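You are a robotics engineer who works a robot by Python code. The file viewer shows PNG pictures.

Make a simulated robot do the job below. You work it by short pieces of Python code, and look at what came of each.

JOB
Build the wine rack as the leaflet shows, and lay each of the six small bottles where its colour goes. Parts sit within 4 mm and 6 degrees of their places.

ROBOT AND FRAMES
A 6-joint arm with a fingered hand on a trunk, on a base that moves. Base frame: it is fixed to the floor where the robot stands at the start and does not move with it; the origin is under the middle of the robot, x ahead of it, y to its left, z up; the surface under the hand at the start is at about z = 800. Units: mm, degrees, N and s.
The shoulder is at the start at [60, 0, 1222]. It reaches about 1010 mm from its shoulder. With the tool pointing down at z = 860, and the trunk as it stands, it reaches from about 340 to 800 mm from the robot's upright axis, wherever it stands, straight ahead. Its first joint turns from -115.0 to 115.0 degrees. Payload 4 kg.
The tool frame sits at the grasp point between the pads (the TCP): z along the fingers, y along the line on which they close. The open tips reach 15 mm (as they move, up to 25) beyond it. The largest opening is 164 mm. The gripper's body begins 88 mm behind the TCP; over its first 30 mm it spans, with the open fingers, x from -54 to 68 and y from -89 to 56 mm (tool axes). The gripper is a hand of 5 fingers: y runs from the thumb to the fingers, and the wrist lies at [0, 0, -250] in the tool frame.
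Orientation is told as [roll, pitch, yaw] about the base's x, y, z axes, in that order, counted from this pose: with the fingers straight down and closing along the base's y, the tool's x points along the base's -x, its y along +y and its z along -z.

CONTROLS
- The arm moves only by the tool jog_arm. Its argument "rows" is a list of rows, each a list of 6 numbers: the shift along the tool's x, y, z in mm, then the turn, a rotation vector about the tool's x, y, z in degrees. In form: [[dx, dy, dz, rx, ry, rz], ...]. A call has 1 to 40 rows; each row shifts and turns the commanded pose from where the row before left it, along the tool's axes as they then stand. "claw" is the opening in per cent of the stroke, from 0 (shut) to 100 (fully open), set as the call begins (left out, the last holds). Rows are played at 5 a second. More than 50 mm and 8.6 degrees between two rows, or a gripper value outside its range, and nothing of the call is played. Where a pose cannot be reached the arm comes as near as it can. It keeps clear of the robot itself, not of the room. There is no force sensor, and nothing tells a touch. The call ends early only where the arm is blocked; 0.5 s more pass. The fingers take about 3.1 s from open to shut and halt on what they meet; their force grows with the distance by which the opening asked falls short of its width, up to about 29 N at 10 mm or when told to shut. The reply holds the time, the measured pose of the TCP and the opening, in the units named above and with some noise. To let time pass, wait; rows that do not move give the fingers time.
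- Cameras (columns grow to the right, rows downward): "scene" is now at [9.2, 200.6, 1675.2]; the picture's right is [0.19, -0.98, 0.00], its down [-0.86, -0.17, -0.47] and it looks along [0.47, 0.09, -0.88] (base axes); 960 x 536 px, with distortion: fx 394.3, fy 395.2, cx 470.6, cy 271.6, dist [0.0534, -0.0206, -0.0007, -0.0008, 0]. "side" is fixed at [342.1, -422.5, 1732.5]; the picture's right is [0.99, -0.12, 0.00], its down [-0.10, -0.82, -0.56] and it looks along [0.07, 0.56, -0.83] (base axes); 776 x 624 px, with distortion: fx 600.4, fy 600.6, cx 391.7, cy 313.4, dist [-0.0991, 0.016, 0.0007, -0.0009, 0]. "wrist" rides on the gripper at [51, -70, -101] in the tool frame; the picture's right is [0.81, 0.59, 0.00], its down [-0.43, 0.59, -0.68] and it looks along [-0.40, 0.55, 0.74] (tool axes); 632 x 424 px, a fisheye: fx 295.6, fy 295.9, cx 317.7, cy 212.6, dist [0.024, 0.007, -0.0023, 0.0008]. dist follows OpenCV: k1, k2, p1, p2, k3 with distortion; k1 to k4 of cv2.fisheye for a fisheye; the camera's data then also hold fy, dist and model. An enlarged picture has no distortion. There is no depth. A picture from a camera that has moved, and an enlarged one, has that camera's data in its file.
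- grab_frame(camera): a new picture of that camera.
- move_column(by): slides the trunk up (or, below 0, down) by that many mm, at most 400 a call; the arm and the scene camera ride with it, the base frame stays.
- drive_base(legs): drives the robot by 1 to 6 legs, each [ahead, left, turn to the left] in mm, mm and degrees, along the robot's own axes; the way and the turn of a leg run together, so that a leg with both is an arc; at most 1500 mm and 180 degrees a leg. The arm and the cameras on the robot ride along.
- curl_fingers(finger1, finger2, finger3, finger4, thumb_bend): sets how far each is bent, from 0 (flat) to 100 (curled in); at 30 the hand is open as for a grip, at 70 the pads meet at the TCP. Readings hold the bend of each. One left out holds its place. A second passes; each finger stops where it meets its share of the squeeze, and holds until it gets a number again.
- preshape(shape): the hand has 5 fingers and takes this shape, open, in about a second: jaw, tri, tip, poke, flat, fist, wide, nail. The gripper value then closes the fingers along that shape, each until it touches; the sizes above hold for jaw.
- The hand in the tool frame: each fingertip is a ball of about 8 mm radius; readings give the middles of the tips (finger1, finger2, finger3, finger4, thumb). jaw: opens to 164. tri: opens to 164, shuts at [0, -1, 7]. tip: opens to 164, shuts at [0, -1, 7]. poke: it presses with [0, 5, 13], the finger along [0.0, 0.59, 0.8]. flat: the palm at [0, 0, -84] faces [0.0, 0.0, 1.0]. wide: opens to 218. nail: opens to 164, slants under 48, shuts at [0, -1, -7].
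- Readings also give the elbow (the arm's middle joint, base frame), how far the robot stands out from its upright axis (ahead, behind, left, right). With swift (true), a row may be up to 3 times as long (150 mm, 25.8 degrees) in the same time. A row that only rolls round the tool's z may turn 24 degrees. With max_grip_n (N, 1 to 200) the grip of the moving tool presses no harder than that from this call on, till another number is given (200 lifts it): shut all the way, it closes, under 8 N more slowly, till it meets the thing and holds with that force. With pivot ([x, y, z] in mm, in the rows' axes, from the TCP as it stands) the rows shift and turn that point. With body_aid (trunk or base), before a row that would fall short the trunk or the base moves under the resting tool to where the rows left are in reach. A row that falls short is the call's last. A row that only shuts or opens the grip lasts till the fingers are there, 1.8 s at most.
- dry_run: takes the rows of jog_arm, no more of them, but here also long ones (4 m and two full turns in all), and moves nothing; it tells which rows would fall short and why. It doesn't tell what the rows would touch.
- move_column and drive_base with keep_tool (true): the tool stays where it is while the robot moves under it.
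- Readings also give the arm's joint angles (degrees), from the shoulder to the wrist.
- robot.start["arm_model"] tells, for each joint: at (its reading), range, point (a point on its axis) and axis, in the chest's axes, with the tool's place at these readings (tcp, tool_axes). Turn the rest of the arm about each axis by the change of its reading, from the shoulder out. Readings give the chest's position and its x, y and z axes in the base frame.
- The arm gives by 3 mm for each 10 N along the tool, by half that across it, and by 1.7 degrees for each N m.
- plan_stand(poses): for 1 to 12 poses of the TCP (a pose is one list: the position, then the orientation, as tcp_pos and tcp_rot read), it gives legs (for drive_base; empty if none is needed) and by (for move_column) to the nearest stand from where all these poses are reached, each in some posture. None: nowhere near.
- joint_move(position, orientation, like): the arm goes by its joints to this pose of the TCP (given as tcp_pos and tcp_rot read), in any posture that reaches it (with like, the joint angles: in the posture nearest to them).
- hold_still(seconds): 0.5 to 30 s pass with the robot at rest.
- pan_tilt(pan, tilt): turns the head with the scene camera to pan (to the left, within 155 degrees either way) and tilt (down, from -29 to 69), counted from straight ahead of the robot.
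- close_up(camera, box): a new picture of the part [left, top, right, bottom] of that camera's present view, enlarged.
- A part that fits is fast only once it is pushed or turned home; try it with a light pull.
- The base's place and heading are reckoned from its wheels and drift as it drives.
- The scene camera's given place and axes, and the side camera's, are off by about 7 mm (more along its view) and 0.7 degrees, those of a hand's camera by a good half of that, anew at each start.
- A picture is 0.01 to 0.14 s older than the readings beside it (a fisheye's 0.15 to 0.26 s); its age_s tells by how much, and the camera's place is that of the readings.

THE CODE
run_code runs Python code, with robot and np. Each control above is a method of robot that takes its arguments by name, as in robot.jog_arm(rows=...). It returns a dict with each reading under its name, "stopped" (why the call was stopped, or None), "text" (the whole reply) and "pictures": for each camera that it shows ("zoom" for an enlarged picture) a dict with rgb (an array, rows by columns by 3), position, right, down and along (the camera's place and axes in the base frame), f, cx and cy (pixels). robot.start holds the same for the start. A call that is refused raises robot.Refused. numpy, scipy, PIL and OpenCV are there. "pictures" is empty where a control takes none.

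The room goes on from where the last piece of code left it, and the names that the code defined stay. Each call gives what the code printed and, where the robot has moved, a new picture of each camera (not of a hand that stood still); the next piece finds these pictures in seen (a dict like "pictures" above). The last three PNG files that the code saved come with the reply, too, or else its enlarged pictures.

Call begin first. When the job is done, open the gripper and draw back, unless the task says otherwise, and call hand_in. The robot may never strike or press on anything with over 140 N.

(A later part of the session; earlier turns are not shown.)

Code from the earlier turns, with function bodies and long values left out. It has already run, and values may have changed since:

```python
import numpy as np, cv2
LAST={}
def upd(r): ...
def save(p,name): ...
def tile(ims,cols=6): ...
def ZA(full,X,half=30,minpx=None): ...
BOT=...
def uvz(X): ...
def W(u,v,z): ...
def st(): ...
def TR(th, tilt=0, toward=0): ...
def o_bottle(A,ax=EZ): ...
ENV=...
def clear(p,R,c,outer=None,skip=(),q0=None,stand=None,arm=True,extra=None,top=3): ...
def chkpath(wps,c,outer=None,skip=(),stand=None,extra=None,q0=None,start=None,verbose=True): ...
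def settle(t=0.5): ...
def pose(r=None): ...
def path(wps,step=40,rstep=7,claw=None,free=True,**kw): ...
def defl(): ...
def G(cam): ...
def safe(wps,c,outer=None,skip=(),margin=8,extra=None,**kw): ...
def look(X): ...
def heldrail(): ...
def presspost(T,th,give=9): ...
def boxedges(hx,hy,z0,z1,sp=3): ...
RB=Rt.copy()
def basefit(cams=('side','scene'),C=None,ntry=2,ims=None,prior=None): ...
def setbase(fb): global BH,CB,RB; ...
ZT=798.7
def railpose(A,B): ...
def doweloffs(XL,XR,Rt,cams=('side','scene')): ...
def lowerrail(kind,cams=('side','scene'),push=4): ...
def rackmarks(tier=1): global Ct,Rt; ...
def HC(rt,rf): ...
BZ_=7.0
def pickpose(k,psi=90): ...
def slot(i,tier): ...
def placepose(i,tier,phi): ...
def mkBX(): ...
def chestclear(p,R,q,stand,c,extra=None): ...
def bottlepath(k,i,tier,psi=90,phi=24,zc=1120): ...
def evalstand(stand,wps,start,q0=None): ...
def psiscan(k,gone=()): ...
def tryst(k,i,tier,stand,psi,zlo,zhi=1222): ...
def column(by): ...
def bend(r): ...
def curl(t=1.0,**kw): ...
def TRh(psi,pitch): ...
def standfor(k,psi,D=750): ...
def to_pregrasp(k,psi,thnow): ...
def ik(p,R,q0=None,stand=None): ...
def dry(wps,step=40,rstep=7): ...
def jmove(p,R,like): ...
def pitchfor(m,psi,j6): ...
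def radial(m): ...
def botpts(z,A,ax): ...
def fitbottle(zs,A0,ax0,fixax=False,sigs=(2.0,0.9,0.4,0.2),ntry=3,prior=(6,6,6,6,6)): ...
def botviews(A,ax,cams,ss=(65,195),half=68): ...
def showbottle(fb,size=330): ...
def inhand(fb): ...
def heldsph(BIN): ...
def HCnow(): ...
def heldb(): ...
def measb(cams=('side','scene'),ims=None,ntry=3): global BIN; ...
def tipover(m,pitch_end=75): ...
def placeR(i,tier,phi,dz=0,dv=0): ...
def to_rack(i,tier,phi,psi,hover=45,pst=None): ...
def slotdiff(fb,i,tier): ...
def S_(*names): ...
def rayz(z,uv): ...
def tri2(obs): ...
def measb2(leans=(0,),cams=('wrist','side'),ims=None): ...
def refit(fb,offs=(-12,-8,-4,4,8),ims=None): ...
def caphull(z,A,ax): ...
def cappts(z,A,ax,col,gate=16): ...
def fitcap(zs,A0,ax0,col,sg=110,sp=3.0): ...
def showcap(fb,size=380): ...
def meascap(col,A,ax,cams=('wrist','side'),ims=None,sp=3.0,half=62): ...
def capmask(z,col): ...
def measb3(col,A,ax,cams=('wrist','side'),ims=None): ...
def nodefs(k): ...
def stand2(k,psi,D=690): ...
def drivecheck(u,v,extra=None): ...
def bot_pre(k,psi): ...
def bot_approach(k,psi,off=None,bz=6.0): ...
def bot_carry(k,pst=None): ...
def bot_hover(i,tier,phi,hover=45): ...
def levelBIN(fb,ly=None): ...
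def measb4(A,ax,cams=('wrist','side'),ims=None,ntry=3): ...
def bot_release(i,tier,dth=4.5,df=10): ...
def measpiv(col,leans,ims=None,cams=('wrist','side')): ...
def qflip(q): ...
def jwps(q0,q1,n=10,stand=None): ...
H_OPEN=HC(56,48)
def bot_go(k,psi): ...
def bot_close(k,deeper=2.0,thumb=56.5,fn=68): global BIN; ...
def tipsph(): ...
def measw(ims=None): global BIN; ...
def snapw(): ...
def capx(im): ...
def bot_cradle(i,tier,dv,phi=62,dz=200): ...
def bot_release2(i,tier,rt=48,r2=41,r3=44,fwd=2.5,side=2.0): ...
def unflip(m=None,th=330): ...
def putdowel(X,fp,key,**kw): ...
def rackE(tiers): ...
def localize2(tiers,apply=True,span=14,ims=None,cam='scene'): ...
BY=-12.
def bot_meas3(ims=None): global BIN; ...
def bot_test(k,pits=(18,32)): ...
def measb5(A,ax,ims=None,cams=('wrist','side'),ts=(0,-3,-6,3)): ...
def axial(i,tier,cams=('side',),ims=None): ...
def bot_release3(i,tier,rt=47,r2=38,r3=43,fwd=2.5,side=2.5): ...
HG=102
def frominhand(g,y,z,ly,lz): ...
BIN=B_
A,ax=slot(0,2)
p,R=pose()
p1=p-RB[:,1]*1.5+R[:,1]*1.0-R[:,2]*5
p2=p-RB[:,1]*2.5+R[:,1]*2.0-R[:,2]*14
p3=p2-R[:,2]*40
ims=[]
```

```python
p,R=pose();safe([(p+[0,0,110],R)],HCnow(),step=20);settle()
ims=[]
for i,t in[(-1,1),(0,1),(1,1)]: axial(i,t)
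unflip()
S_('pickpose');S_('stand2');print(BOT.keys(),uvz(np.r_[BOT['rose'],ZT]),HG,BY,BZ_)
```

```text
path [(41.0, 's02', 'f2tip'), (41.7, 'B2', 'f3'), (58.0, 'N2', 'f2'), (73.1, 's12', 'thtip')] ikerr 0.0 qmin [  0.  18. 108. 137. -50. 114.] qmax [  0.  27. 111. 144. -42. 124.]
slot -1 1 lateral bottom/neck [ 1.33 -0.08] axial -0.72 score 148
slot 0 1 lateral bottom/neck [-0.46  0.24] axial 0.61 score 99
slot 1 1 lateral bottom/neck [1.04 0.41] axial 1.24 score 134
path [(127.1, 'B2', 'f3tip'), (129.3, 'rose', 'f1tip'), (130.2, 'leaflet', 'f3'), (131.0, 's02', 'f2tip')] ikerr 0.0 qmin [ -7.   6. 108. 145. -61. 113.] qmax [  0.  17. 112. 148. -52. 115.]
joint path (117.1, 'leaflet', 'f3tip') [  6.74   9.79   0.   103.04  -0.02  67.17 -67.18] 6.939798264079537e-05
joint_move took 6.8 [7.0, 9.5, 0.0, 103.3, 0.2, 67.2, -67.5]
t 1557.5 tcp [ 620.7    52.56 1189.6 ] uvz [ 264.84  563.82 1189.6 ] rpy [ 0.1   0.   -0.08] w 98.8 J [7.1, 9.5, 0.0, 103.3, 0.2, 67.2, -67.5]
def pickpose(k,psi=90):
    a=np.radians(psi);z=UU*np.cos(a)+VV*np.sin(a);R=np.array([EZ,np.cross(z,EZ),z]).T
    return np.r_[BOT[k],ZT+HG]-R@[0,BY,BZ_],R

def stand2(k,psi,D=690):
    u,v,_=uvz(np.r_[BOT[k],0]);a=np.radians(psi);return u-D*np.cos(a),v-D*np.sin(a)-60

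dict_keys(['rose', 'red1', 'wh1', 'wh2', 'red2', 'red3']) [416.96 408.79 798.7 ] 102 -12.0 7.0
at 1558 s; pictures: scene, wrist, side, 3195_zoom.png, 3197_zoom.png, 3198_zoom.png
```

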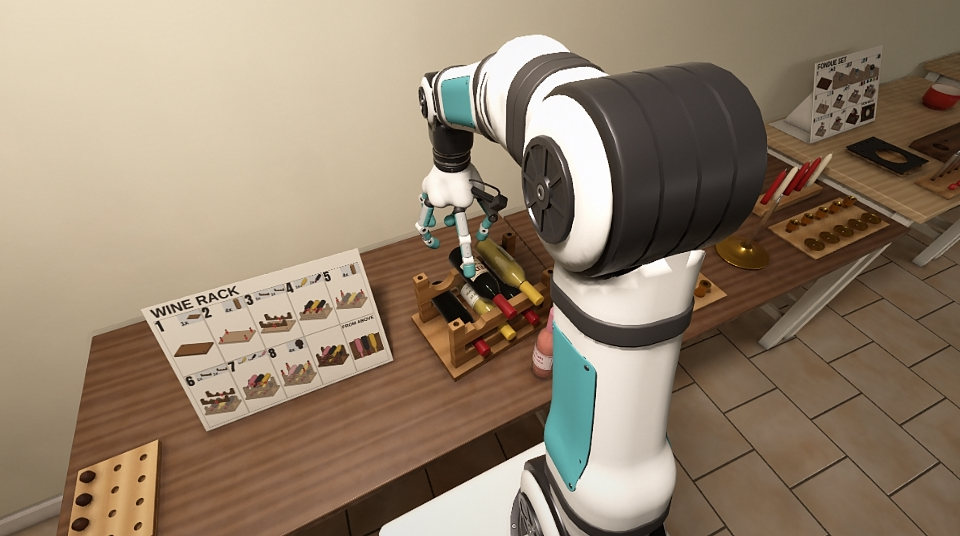

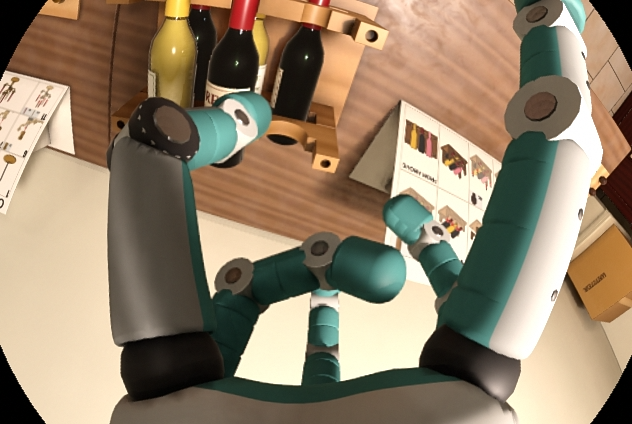

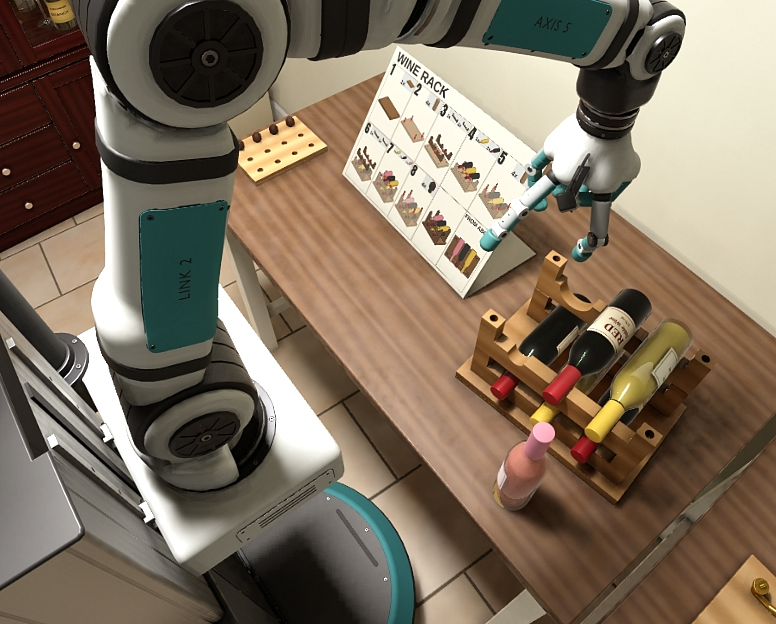

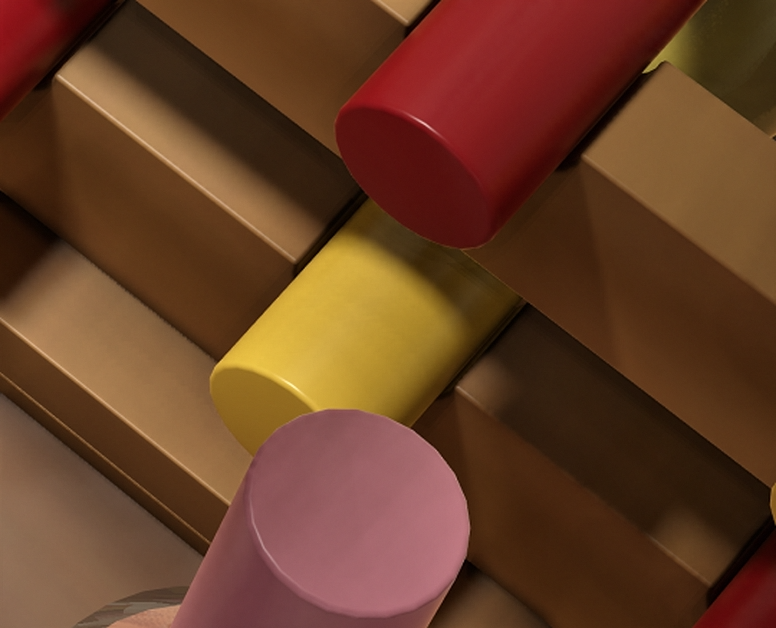

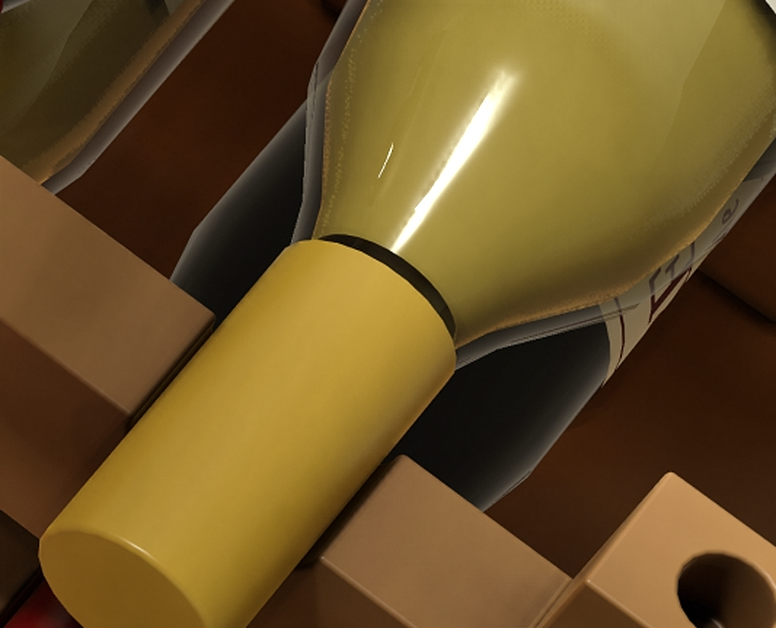

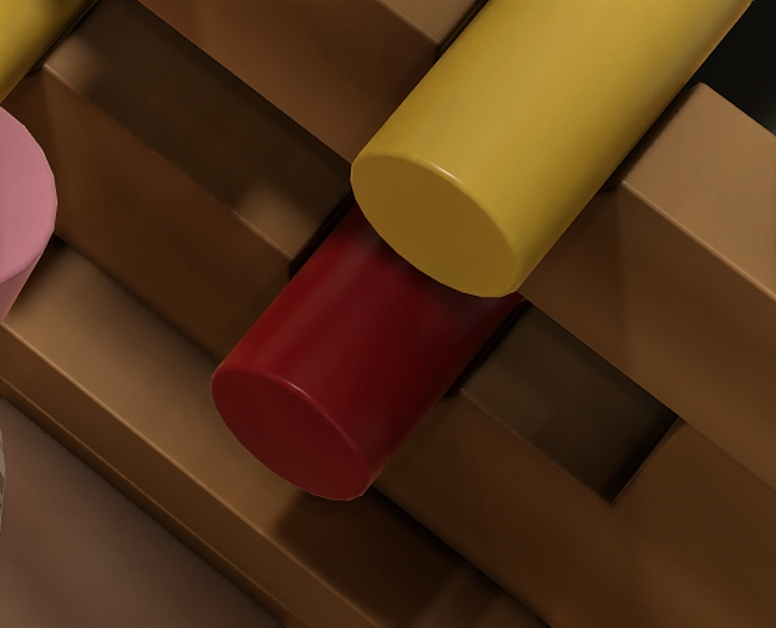

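```python
r=upd(robot.preshape(shape='poke'));settle(2.5);print(LAST['bend'],LAST['fingertips'])
print([ (j['range']) for j in robot.start['arm_model']['joints']] if 'joints' in robot.start['arm_model'] else robot.start['arm_model'])
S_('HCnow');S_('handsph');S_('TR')
```

```text
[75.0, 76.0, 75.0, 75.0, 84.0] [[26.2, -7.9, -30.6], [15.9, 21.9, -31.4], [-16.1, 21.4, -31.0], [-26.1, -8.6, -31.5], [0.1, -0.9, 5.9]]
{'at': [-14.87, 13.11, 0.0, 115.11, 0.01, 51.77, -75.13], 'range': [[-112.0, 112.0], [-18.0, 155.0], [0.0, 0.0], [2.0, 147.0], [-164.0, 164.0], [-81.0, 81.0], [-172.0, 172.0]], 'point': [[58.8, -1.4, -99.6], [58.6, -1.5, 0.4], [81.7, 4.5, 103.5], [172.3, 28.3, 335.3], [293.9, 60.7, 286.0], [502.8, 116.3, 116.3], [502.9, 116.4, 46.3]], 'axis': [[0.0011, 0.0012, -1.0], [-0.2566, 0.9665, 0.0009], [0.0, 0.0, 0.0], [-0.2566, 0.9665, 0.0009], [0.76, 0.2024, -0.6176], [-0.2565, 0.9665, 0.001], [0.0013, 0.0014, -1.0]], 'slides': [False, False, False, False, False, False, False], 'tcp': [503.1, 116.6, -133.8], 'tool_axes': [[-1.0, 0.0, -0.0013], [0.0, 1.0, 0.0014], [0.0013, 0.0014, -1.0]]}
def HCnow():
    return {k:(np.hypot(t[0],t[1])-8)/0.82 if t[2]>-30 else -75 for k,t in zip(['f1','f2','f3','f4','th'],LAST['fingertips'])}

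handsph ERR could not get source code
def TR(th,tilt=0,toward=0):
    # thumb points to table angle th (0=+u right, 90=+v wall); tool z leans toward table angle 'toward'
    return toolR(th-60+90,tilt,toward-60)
at 1562 s; pictures: scene, wrist, side
```

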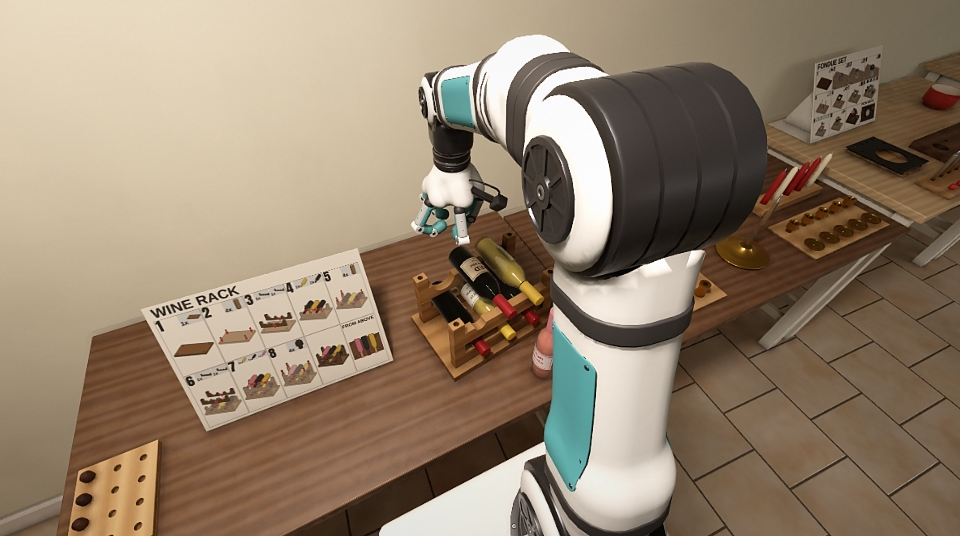

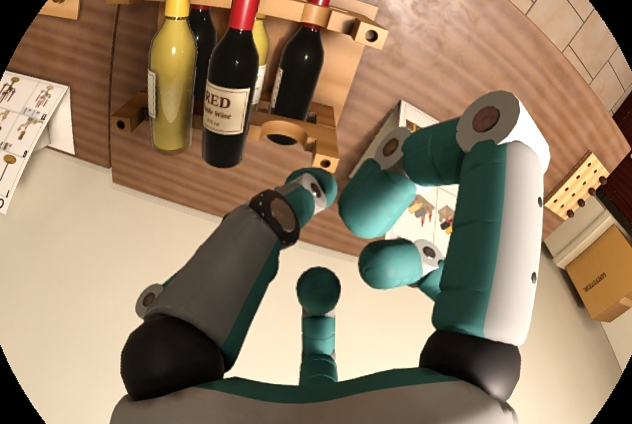

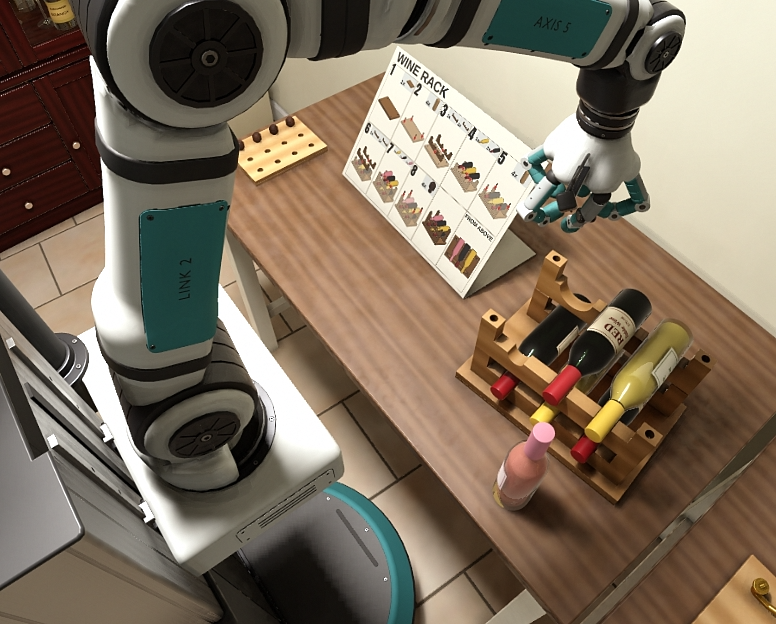

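```python
curl(1.5,finger1=92,finger2=92,finger3=92,finger4=92)
def nudgepose(i,tier,gap,ax_now,th=100,up=18,tilt=6):
    A,ax=slot(i,tier);R=TR(th,tilt,278.9);t=np.array(LAST['fingertips'][4])
    return A+RB[:,1]*(ax_now+8+gap)+[0,0,up]-R@t,R
A,ax=slot(0,2);ENV['s02']=o_bottle(A+RB[:,1]*5.2,ax)
pn,Rn=nudgepose(0,2,15,5.2);print(uvz(pn),ik(pn,Rn,[10,30,0,70,0,70,155]));print(clear(pn,Rn,HCnow(),arm=False,top=4))
p,R=pose()
wp=[(p,TR(250)),(p,TR(175)),(p,TR(100)),(np.r_[pn[:2],1100],Rn),(pn,Rn)]
w_,e,q=chkpath(wp,HCnow())
```

```text
bend [75.0, 76.0, 74.0, 77.0, 70.0] tips [[7.9, -4.8, -8.4], [3.6, 6.5, -8.5], [-5.9, 7.0, -7.5], [-4.0, -4.1, -9.6], [0.0, -7.3, 8.6]]
[330.53 751.05 973.4 ] (array([  9.61,  59.85,   0.  ,  56.03,  -2.11,  69.82, 160.76]), 0.0062091062890169925)
([(-7.0, 's02', 'f3tip'), (32.1, 's12', 'f2'), (39.0, 'B2', 'f3'), (65.3, 's01', 'f3tip')], None, 0)
path [(-7.0, 's02', 'f3tip'), (32.1, 's12', 'f2'), (39.0, 'B2', 'f3'), (65.3, 's01', 'f3tip')] ikerr 2.3 qmin [  7.  10.  53.  -2.  67. -57.] qmax [ 10.  60. 103.   0.  81. 163.]
at 1564 s; pictures: scene, wrist, side
```

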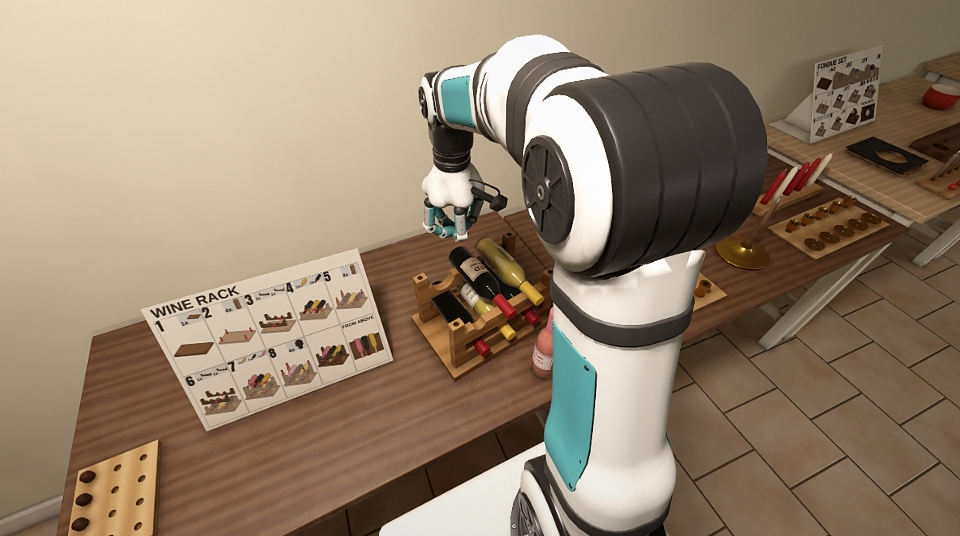

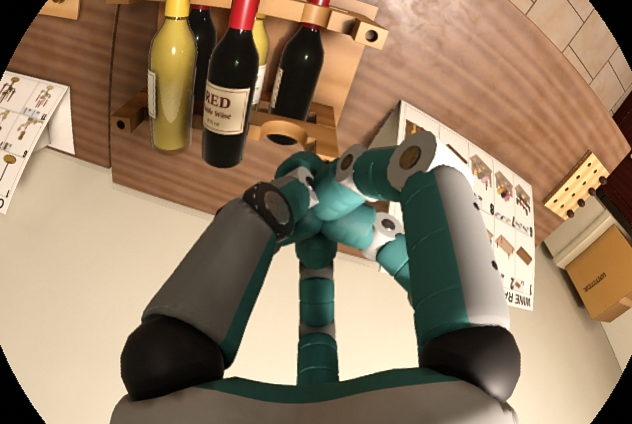

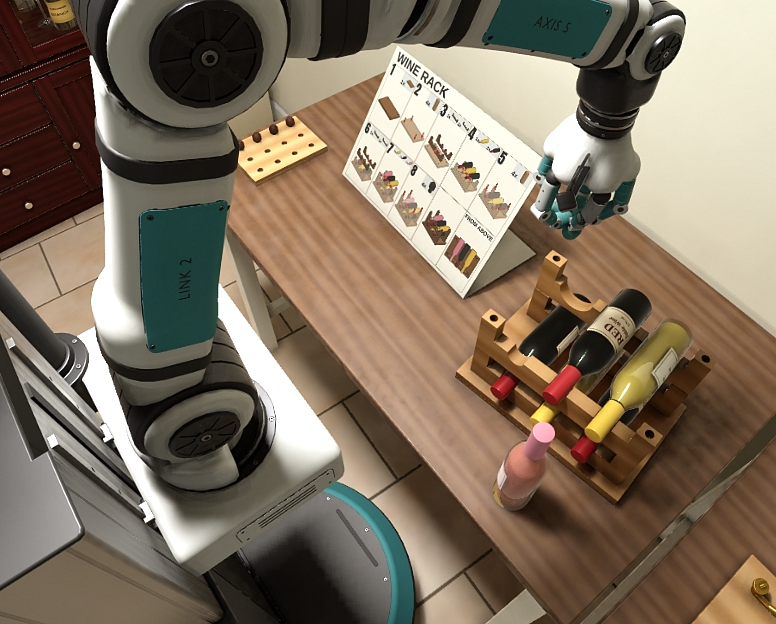

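```python
r=upd(robot.preshape(shape='poke'));settle(2.0);print(LAST['bend'],LAST['fingertips'])
pn,Rn=nudgepose(0,2,15,5.2,tilt=5)
HP={'f1':-75,'f2':-75,'f3':-75,'f4':-75,'th':-8}
def pokesph():
    t=np.array(LAST['fingertips']);S=[]
    for j in range(4):
        u=t[j]*[1,1,0];u/=np.linalg.norm(u)
        for d,dz in((0,0),(22,0),(44,-8)): S.append(list(t[j]+u*d+[0,0,dz])+[12])
    return np.array(S)
print(clear(pn,Rn,HP,arm=False,top=4,extra=pokesph()));print(clear(pn-RB[:,1]*22,Rn,HP,arm=False,top=4,extra=pokesph()))
p,R=pose()
safe([(p,TR(250)),(p,TR(175)),(p,TR(100)),(np.r_[pn[:2],1060],Rn)],HP,extra=pokesph(),margin=15,rstep=8);settle();st()
```

```text
[75.0, 75.0, 75.0, 75.0, 84.0] [[25.7, -8.8, -32.4], [16.1, 22.2, -31.3], [-15.8, 20.9, -30.9], [-25.6, -8.6, -32.3], [-0.1, 0.7, 6.2]]
([(17.4, 's02', 'held'), (33.9, 's12', 'held'), (50.8, 'B2', 'held'), (68.5, 's01', 'thtip')], None, 0)
([(0.6, 's02', 'thtip'), (31.0, 's12', 'held'), (41.0, 'B2', 'thtip'), (60.8, 's01', 'thtip')], None, 0)
path [(73.5, 's02', 'thtip'), (99.3, 's12', 'thtip'), (115.0, 'leaflet', 'held'), (117.0, 'B2', 'thtip')] ikerr 0.0 qmin [  7.  10.  52.  -2.  67. -57.] qmax [ 10.  55. 103.   0.  78. 163.]
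t 1575.6 tcp [ 821.42   94.34 1059.75] uvz [ 329.01  758.53 1059.75] rpy [  5.     0.1  130.01] w 0.3 J [9.5, 53.8, 0.0, 54.0, -1.9, 76.7, 160.6]
at 1576 s; pictures: scene, wrist, side
```

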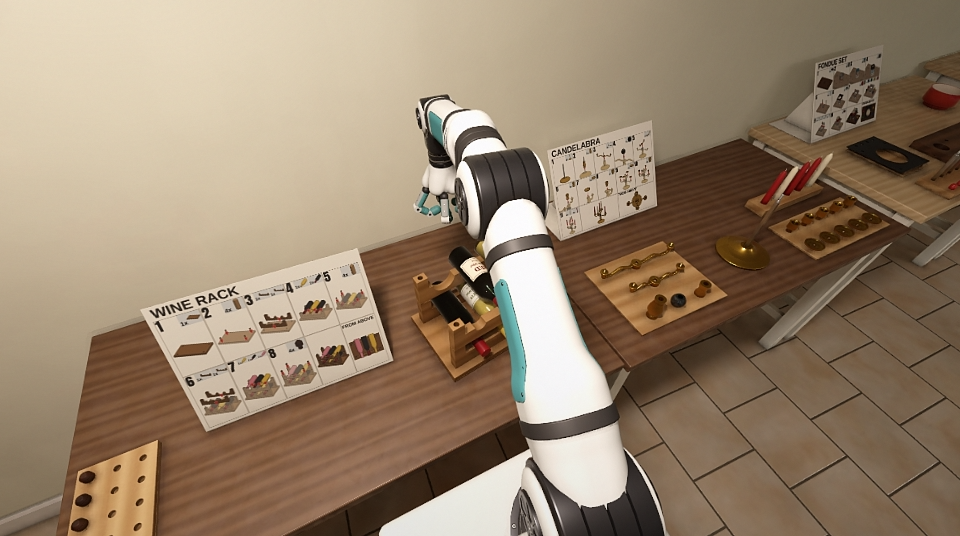

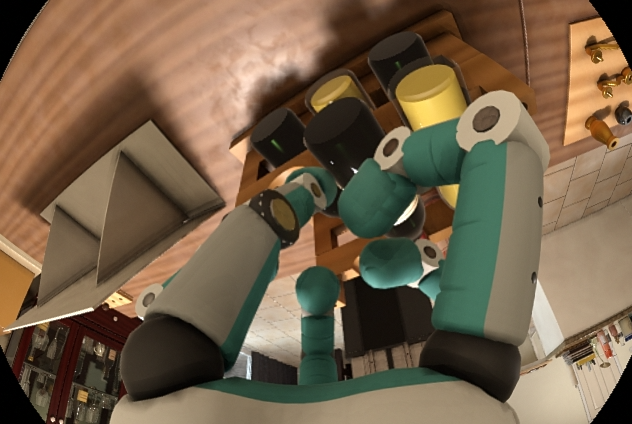

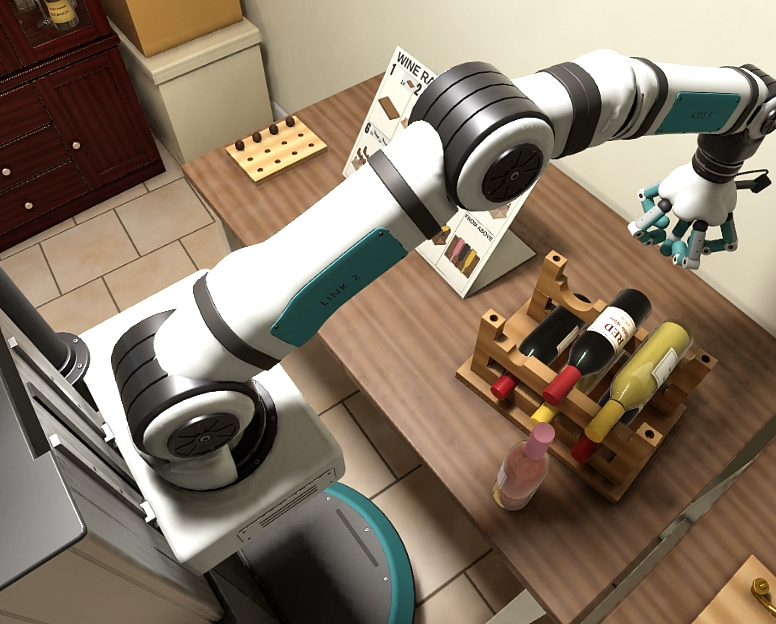

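```python
path([(pn,Rn)],step=12);settle();st()
z=G('side');p,R=pose();t=p+R@np.array(LAST['fingertips'][4]);b=ZA(z,t,60);im=[cv2.resize(b['rgb'],(500,402))]
for gap in(6,2,0):
    path([(nudgepose(0,2,gap,5.2,tilt=5)[0],Rn)],step=2,free=False);settle();print(gap,defl(),LAST['fingertips'][4]);a=axial(0,2)
    if a<4.4: break
z=G('side');b=ZA(z,t,60);im.append(cv2.resize(b['rgb'],(500,402)));save(np.hstack(im),'a.png')
```

```text
t 1578.1 tcp [821.53  94.36 970.  ] uvz [329.05 758.64 970.  ] rpy [  5.   -0.1 130. ] w 0.3 J [9.5, 59.8, 0.0, 56.2, -2.0, 68.4, 160.9]
6 [-0.28  0.63  0.7 ] [-0.1, 0.7, 6.2]
slot 0 2 lateral bottom/neck [ 1.4  -0.22] axial 5.28 score 202
2 [0.39 0.47 0.2 ] [-0.1, 0.7, 6.2]
slot 0 2 lateral bottom/neck [ 1.4  -0.22] axial 5.3 score 202
0 [ 1.02  0.52 -0.6 ] [-0.1, 0.7, 6.2]
slot 0 2 lateral bottom/neck [ 1.38 -0.21] axial 5.29 score 203
at 1582 s; pictures: scene, wrist, side, a.png
```

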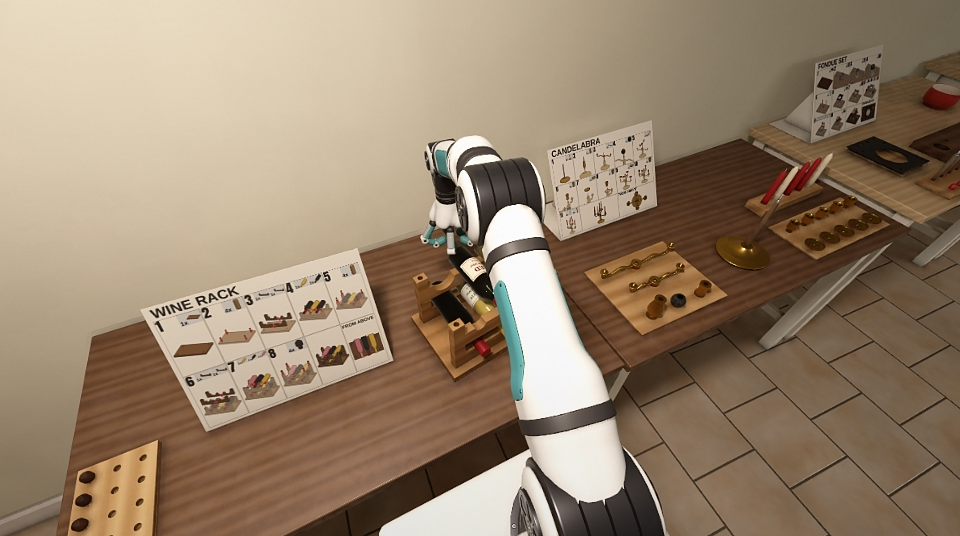

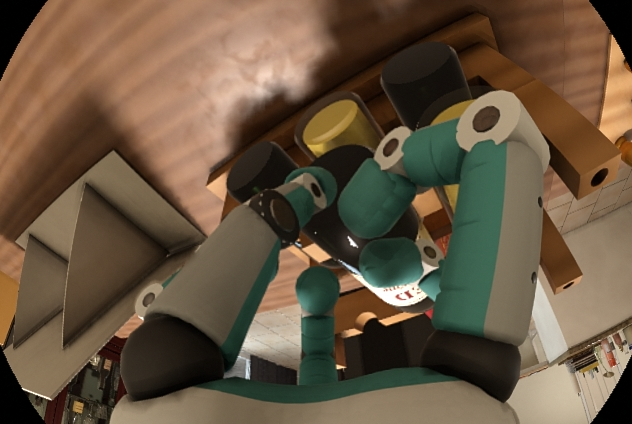

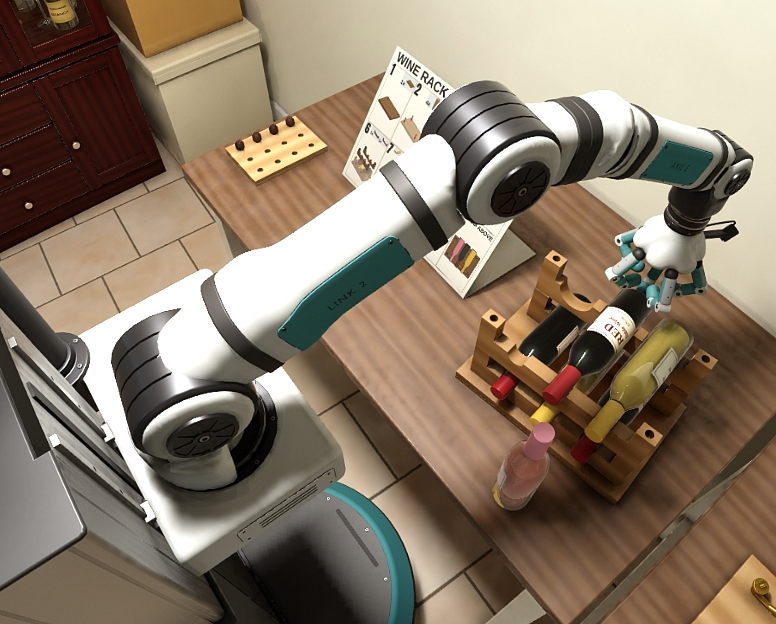

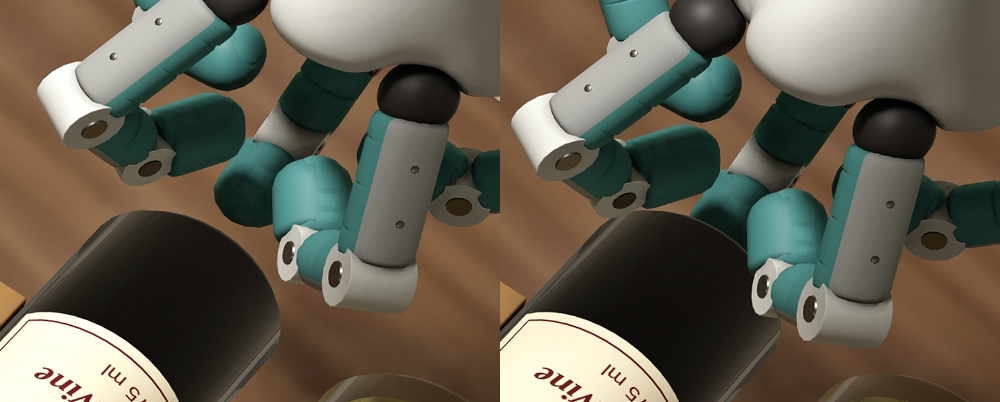

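```python
gap=0
for k in range(12):
    gap-=1.5 if a>2.5 else max(0.5,min(1.0,a))
    path([(nudgepose(0,2,gap,5.2,tilt=5)[0],Rn)],step=1.5,free=False);settle();print(gap,defl(),LAST['fingertips'][4]);a=axial(0,2)
    if a<0.7 or np.linalg.norm(defl())>3.5: break
ims=[];axial(0,2,ims=ims);axial(1,2,ims=ims);save(tile(ims,1),'a.png')
```

```text
-1.5 [-0.55  1.56  0.8 ] [-0.1, 0.7, 6.2]
slot 0 2 lateral bottom/neck [ 1.4  -0.21] axial 5.29 score 203
-3.0 [-0.25  0.53 -0.7 ] [-0.1, 0.7, 6.2]
slot 0 2 lateral bottom/neck [ 1.37 -0.18] axial 5.27 score 203
-4.5 [0.23 1.88 0.4 ] [0.2, -0.2, 7.0]
slot 0 2 lateral bottom/neck [ 1.35 -0.18] axial 5.23 score 204
-6.0 [-0.34  1.9   0.52] [0.6, -0.7, 6.9]
slot 0 2 lateral bottom/neck [ 1.3  -0.21] axial 4.21 score 206
-7.5 [-1.61  2.39 -0.32] [0.7, -0.7, 6.0]
slot 0 2 lateral bottom/neck [ 1.28 -0.23] axial 0.67 score 203
slot 0 2 lateral bottom/neck [ 1.27 -0.24] axial 0.68 score 204
slot 1 2 lateral bottom/neck [ 1.48 -0.02] axial 0.79 score 211
at 1588 s; pictures: scene, wrist, side, a.png
```

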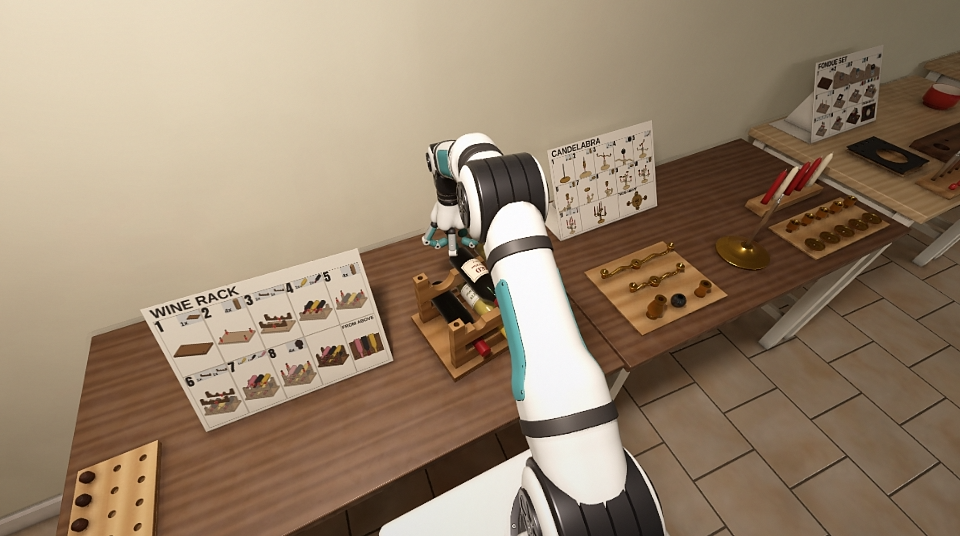

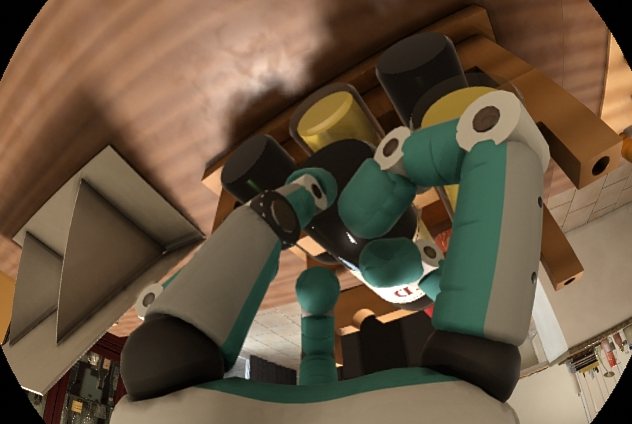

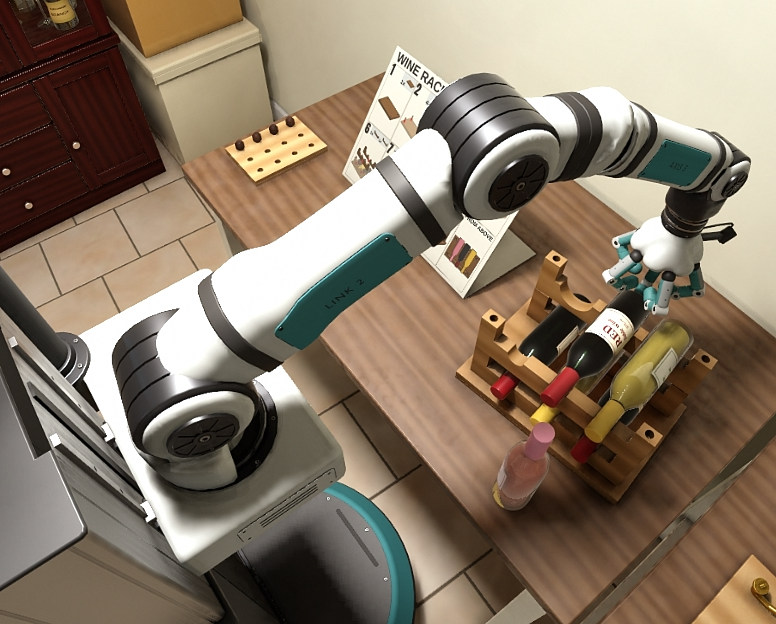

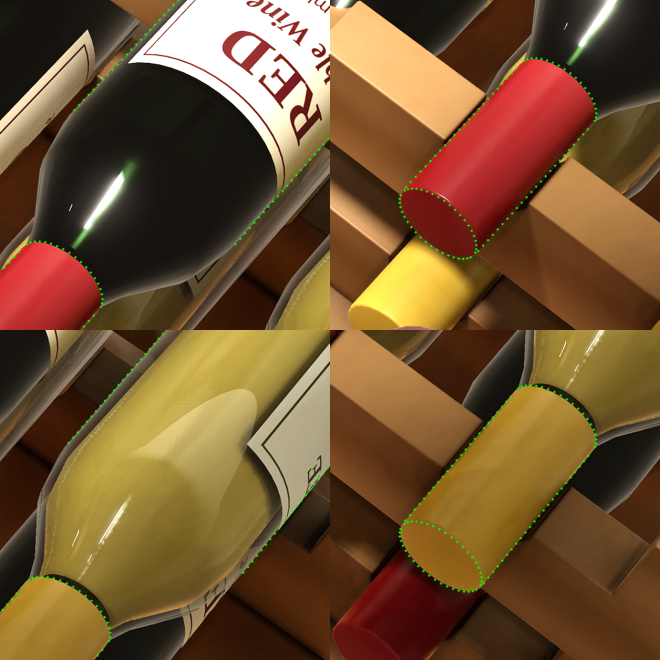

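```python
p,R=pose();ENV['s02']=o_bottle(*slot(0,2))
path([(p+RB[:,1]*15,R)],step=5,free=False);path([(np.r_[(p+RB[:,1]*15)[:2],1060],R)],step=20);settle();axial(0,2)
m=W(265,564,1190)
safe([(m,TR(100)),(m,TR(175)),(m,TR(250)),(m,TR(300))],HP,extra=pokesph(),margin=15,rstep=8);settle()
r=upd(robot.preshape(shape='jaw'));settle(2.0);print(LAST['bend'],LAST['fingertips'])
B0=BIN
HG_={'f1':135,'f4':-75,'th':35,'f2':40,'f3':40};HR_={'f1':135,'f4':-75,'th':46,'f2':38,'f3':45}
for hg in(98,100,102):
  BIN=(np.array([-hg,2.5,6.5]),np.array([1.,0,0]))
  for phi in(24,30,36):
    for dv in(0,-5):
      P,Rr=placeR(-1,2,phi,0,dv);print(hg,phi,dv,clear(P,Rr,HG_,arm=False,top=3)[0],clear(P,Rr,HR_,arm=False,top=2)[0])
```

```text
slot 0 2 lateral bottom/neck [ 1.29 -0.26] axial 0.88 score 205
path [(81.6, 's02', 'thtip'), (110.0, 's12', 'thtip'), (117.1, 'B2', 'thtip'), (117.1, 'leaflet', 'held')] ikerr 0.0 qmin [  7.   9.  64.  -2.  67. -37.] qmax [ 10.  47. 103.  -0.  73. 163.]
[30.0, 30.0, 30.0, 31.0, 30.0] [[84.7, -28.0, 7.3], [53.1, 73.5, 6.4], [-52.4, 71.6, 6.7], [-84.9, -27.4, 7.0], [0.4, -90.0, 7.1]]
98 24 0 [(-7.4, 'B2', 'f3'), (5.8, 's02', 'thtip'), (20.6, 'N2', 'f1tip')] [(-8.8, 'B2', 'f3'), (-0.2, 's02', 'thtip')]
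98 24 -5 [(-2.4, 'B2', 'f3'), (5.8, 's02', 'thtip'), (20.6, 'N2', 'f1tip')] [(-3.8, 'B2', 'f3'), (-0.2, 's02', 'thtip')]
98 30 0 [(-7.4, 'B2', 'f3'), (8.8, 's02', 'thtip'), (23.5, 'N2', 'f1tip')] [(-8.8, 'B2', 'f3'), (4.1, 's02', 'thtip')]
98 30 -5 [(-2.4, 'B2', 'f3'), (8.8, 's02', 'thtip'), (23.5, 'N2', 'f1tip')] [(-3.8, 'B2', 'f3'), (4.1, 's02', 'thtip')]
98 36 0 [(-7.4, 'B2', 'f3'), (12.3, 's02', 'thtip'), (24.1, 'B1', 'f3')] [(-8.8, 'B2', 'f3'), (8.7, 's02', 'thtip')]
98 36 -5 [(-2.4, 'B2', 'f3'), (12.3, 's02', 'thtip'), (25.8, 'B1', 'f3')] [(-3.8, 'B2', 'f3'), (8.7, 's02', 'thtip')]
100 24 0 [(-5.4, 'B2', 'f3'), (5.8, 's02', 'thtip'), (20.6, 'N2', 'f1tip')] [(-6.8, 'B2', 'f3'), (-0.2, 's02', 'thtip')]
100 24 -5 [(-0.4, 'B2', 'f3'), (5.8, 's02', 'thtip'), (20.6, 'N2', 'f1tip')] [(-1.8, 'B2', 'f3'), (-0.2, 's02', 'thtip')]
100 30 0 [(-5.4, 'B2', 'f3'), (8.8, 's02', 'thtip'), (23.5, 'N2', 'f1tip')] [(-6.8, 'B2', 'f3'), (4.1, 's02', 'thtip')]
100 30 -5 [(-0.4, 'B2', 'f3'), (8.8, 's02', 'thtip'), (23.5, 'N2', 'f1tip')] [(-1.8, 'B2', 'f3'), (4.1, 's02', 'thtip')]
100 36 0 [(-5.4, 'B2', 'f3'), (12.3, 's02', 'thtip'), (24.7, 'B1', 'f3')] [(-6.8, 'B2', 'f3'), (8.7, 's02', 'thtip')]
100 36 -5 [(-0.4, 'B2', 'f3'), (12.3, 's02', 'thtip'), (26.0, 'N2', 'f1tip')] [(-1.8, 'B2', 'f3'), (8.7, 's02', 'thtip')]
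102 24 0 [(-3.4, 'B2', 'f3'), (5.8, 's02', 'thtip'), (20.6, 'N2', 'f1tip')] [(-4.8, 'B2', 'f3'), (-0.2, 's02', 'thtip')]
102 24 -5 [(1.6, 'B2', 'f3'), (5.8, 's02', 'thtip'), (20.8, 'N2', 'f1tip')] [(-0.2, 's02', 'thtip'), (0.2, 'B2', 'f3')]
102 30 0 [(-3.4, 'B2', 'f3'), (8.8, 's02', 'thtip'), (23.5, 'N2', 'f1tip')] [(-4.8, 'B2', 'f3'), (4.1, 's02', 'thtip')]
102 30 -5 [(1.6, 'B2', 'f3'), (8.8, 's02', 'thtip'), (23.6, 'N2', 'f1tip')] [(0.2, 'B2', 'f3'), (4.1, 's02', 'thtip')]
102 36 0 [(-3.4, 'B2', 'f3'), (12.3, 's02', 'thtip'), (25.4, 'B1', 'f3')] [(-4.8, 'B2', 'f3'), (8.7, 's02', 'thtip')]
102 36 -5 [(1.6, 'B2', 'f3'), (12.3, 's02', 'thtip'), (26.1, 'N2', 'f1tip')] [(0.2, 'B2', 'f3'), (8.7, 's02', 'thtip')]
at 1601 s; pictures: scene, wrist, side, 3272_zoom.png, 3273_zoom.png
```

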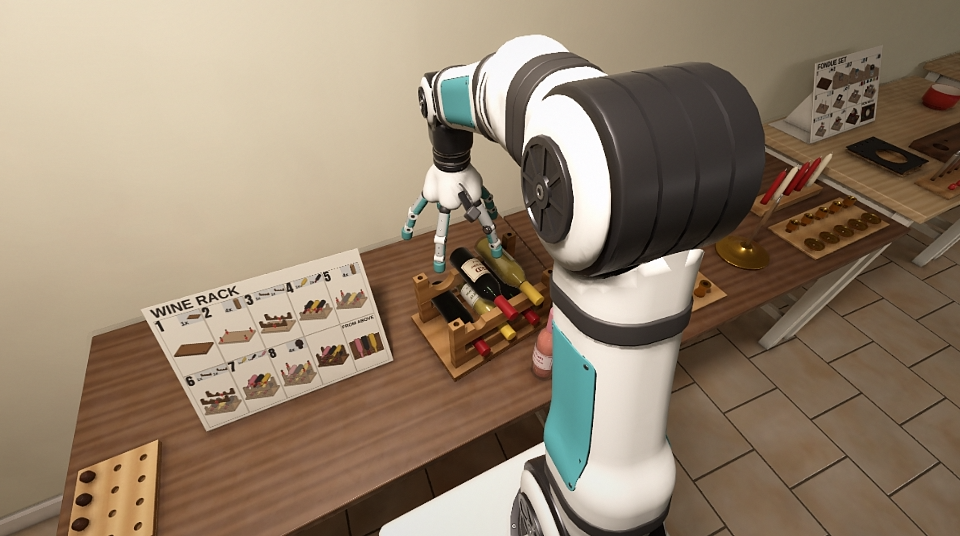

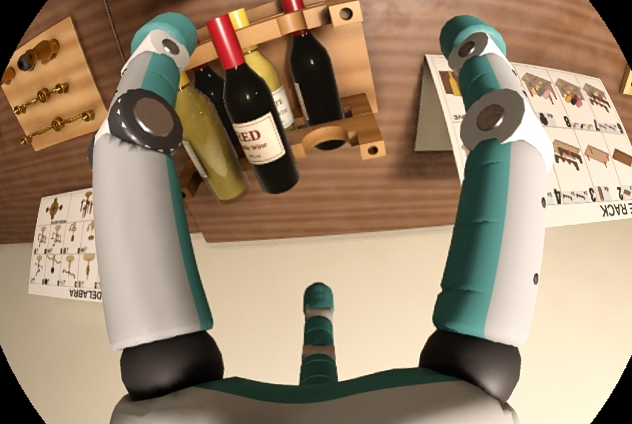

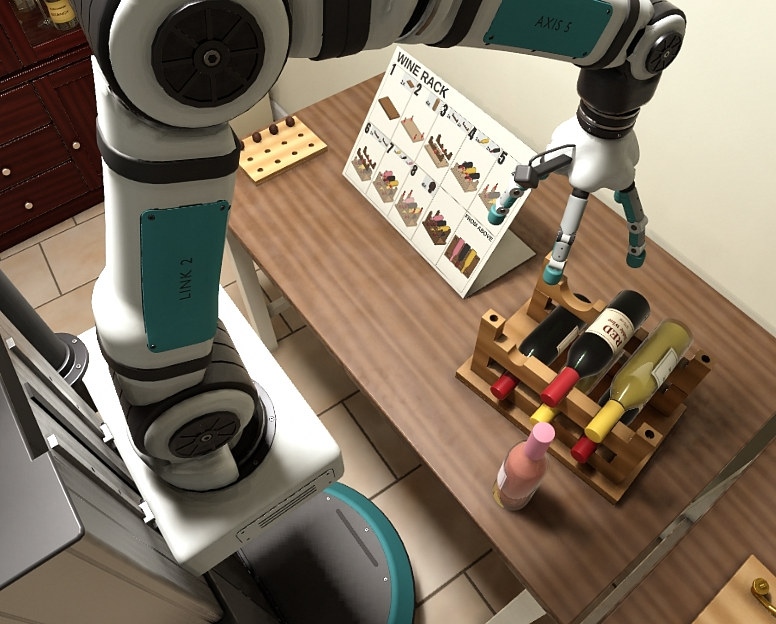

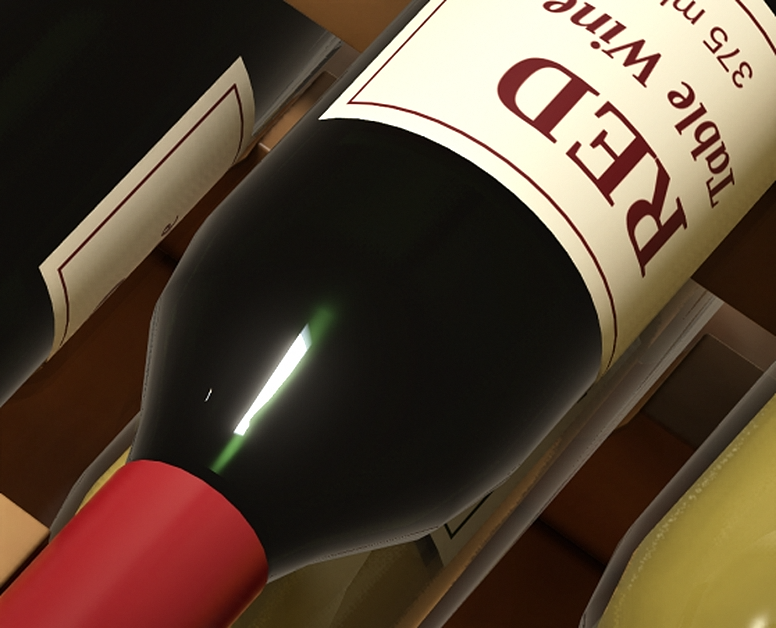

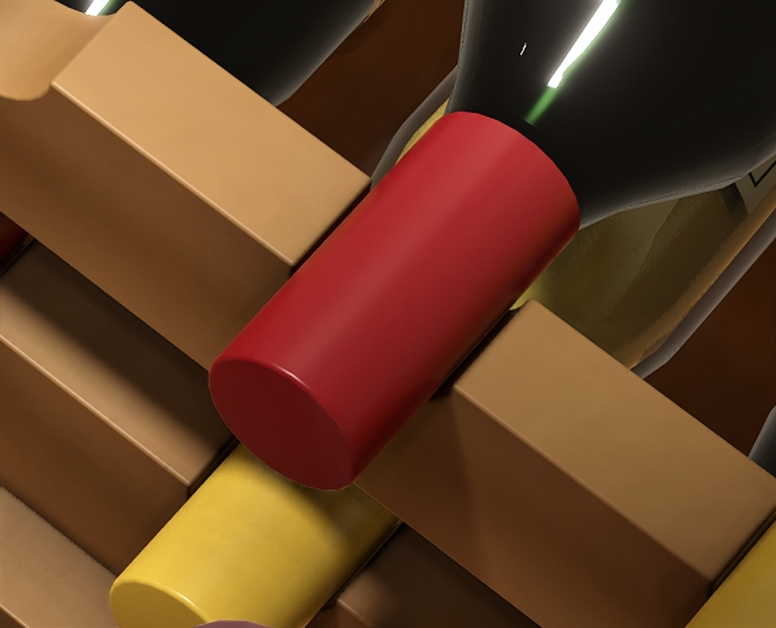

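```python
HG=98;k='rose';psi=95
pg,Rg=pickpose(k,psi);print(clear(pg,Rg,H_OPEN,arm=False,top=4,skip=(k,)),stand2(k,psi))
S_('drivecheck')
bot_go(k,psi);st()
```

```text
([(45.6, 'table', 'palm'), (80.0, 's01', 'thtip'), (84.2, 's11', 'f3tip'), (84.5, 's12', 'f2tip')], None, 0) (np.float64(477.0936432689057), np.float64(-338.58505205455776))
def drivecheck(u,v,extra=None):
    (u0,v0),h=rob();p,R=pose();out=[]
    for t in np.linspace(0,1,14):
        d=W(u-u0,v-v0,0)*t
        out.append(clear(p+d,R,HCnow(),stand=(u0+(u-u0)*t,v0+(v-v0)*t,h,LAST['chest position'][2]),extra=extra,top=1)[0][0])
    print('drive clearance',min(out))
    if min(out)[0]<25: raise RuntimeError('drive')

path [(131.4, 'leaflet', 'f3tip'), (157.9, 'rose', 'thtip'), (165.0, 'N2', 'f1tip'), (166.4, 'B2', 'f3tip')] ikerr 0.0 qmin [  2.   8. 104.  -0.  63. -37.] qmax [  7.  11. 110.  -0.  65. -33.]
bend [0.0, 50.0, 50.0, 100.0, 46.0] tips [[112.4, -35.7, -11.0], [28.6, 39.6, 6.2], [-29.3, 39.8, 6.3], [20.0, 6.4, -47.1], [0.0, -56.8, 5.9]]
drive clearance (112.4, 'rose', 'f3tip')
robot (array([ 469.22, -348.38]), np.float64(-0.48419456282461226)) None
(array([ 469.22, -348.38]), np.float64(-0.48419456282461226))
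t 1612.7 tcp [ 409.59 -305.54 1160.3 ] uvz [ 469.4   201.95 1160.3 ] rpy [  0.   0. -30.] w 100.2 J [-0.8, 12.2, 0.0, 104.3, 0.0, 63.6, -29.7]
at 1613 s; pictures: scene, wrist, side
```

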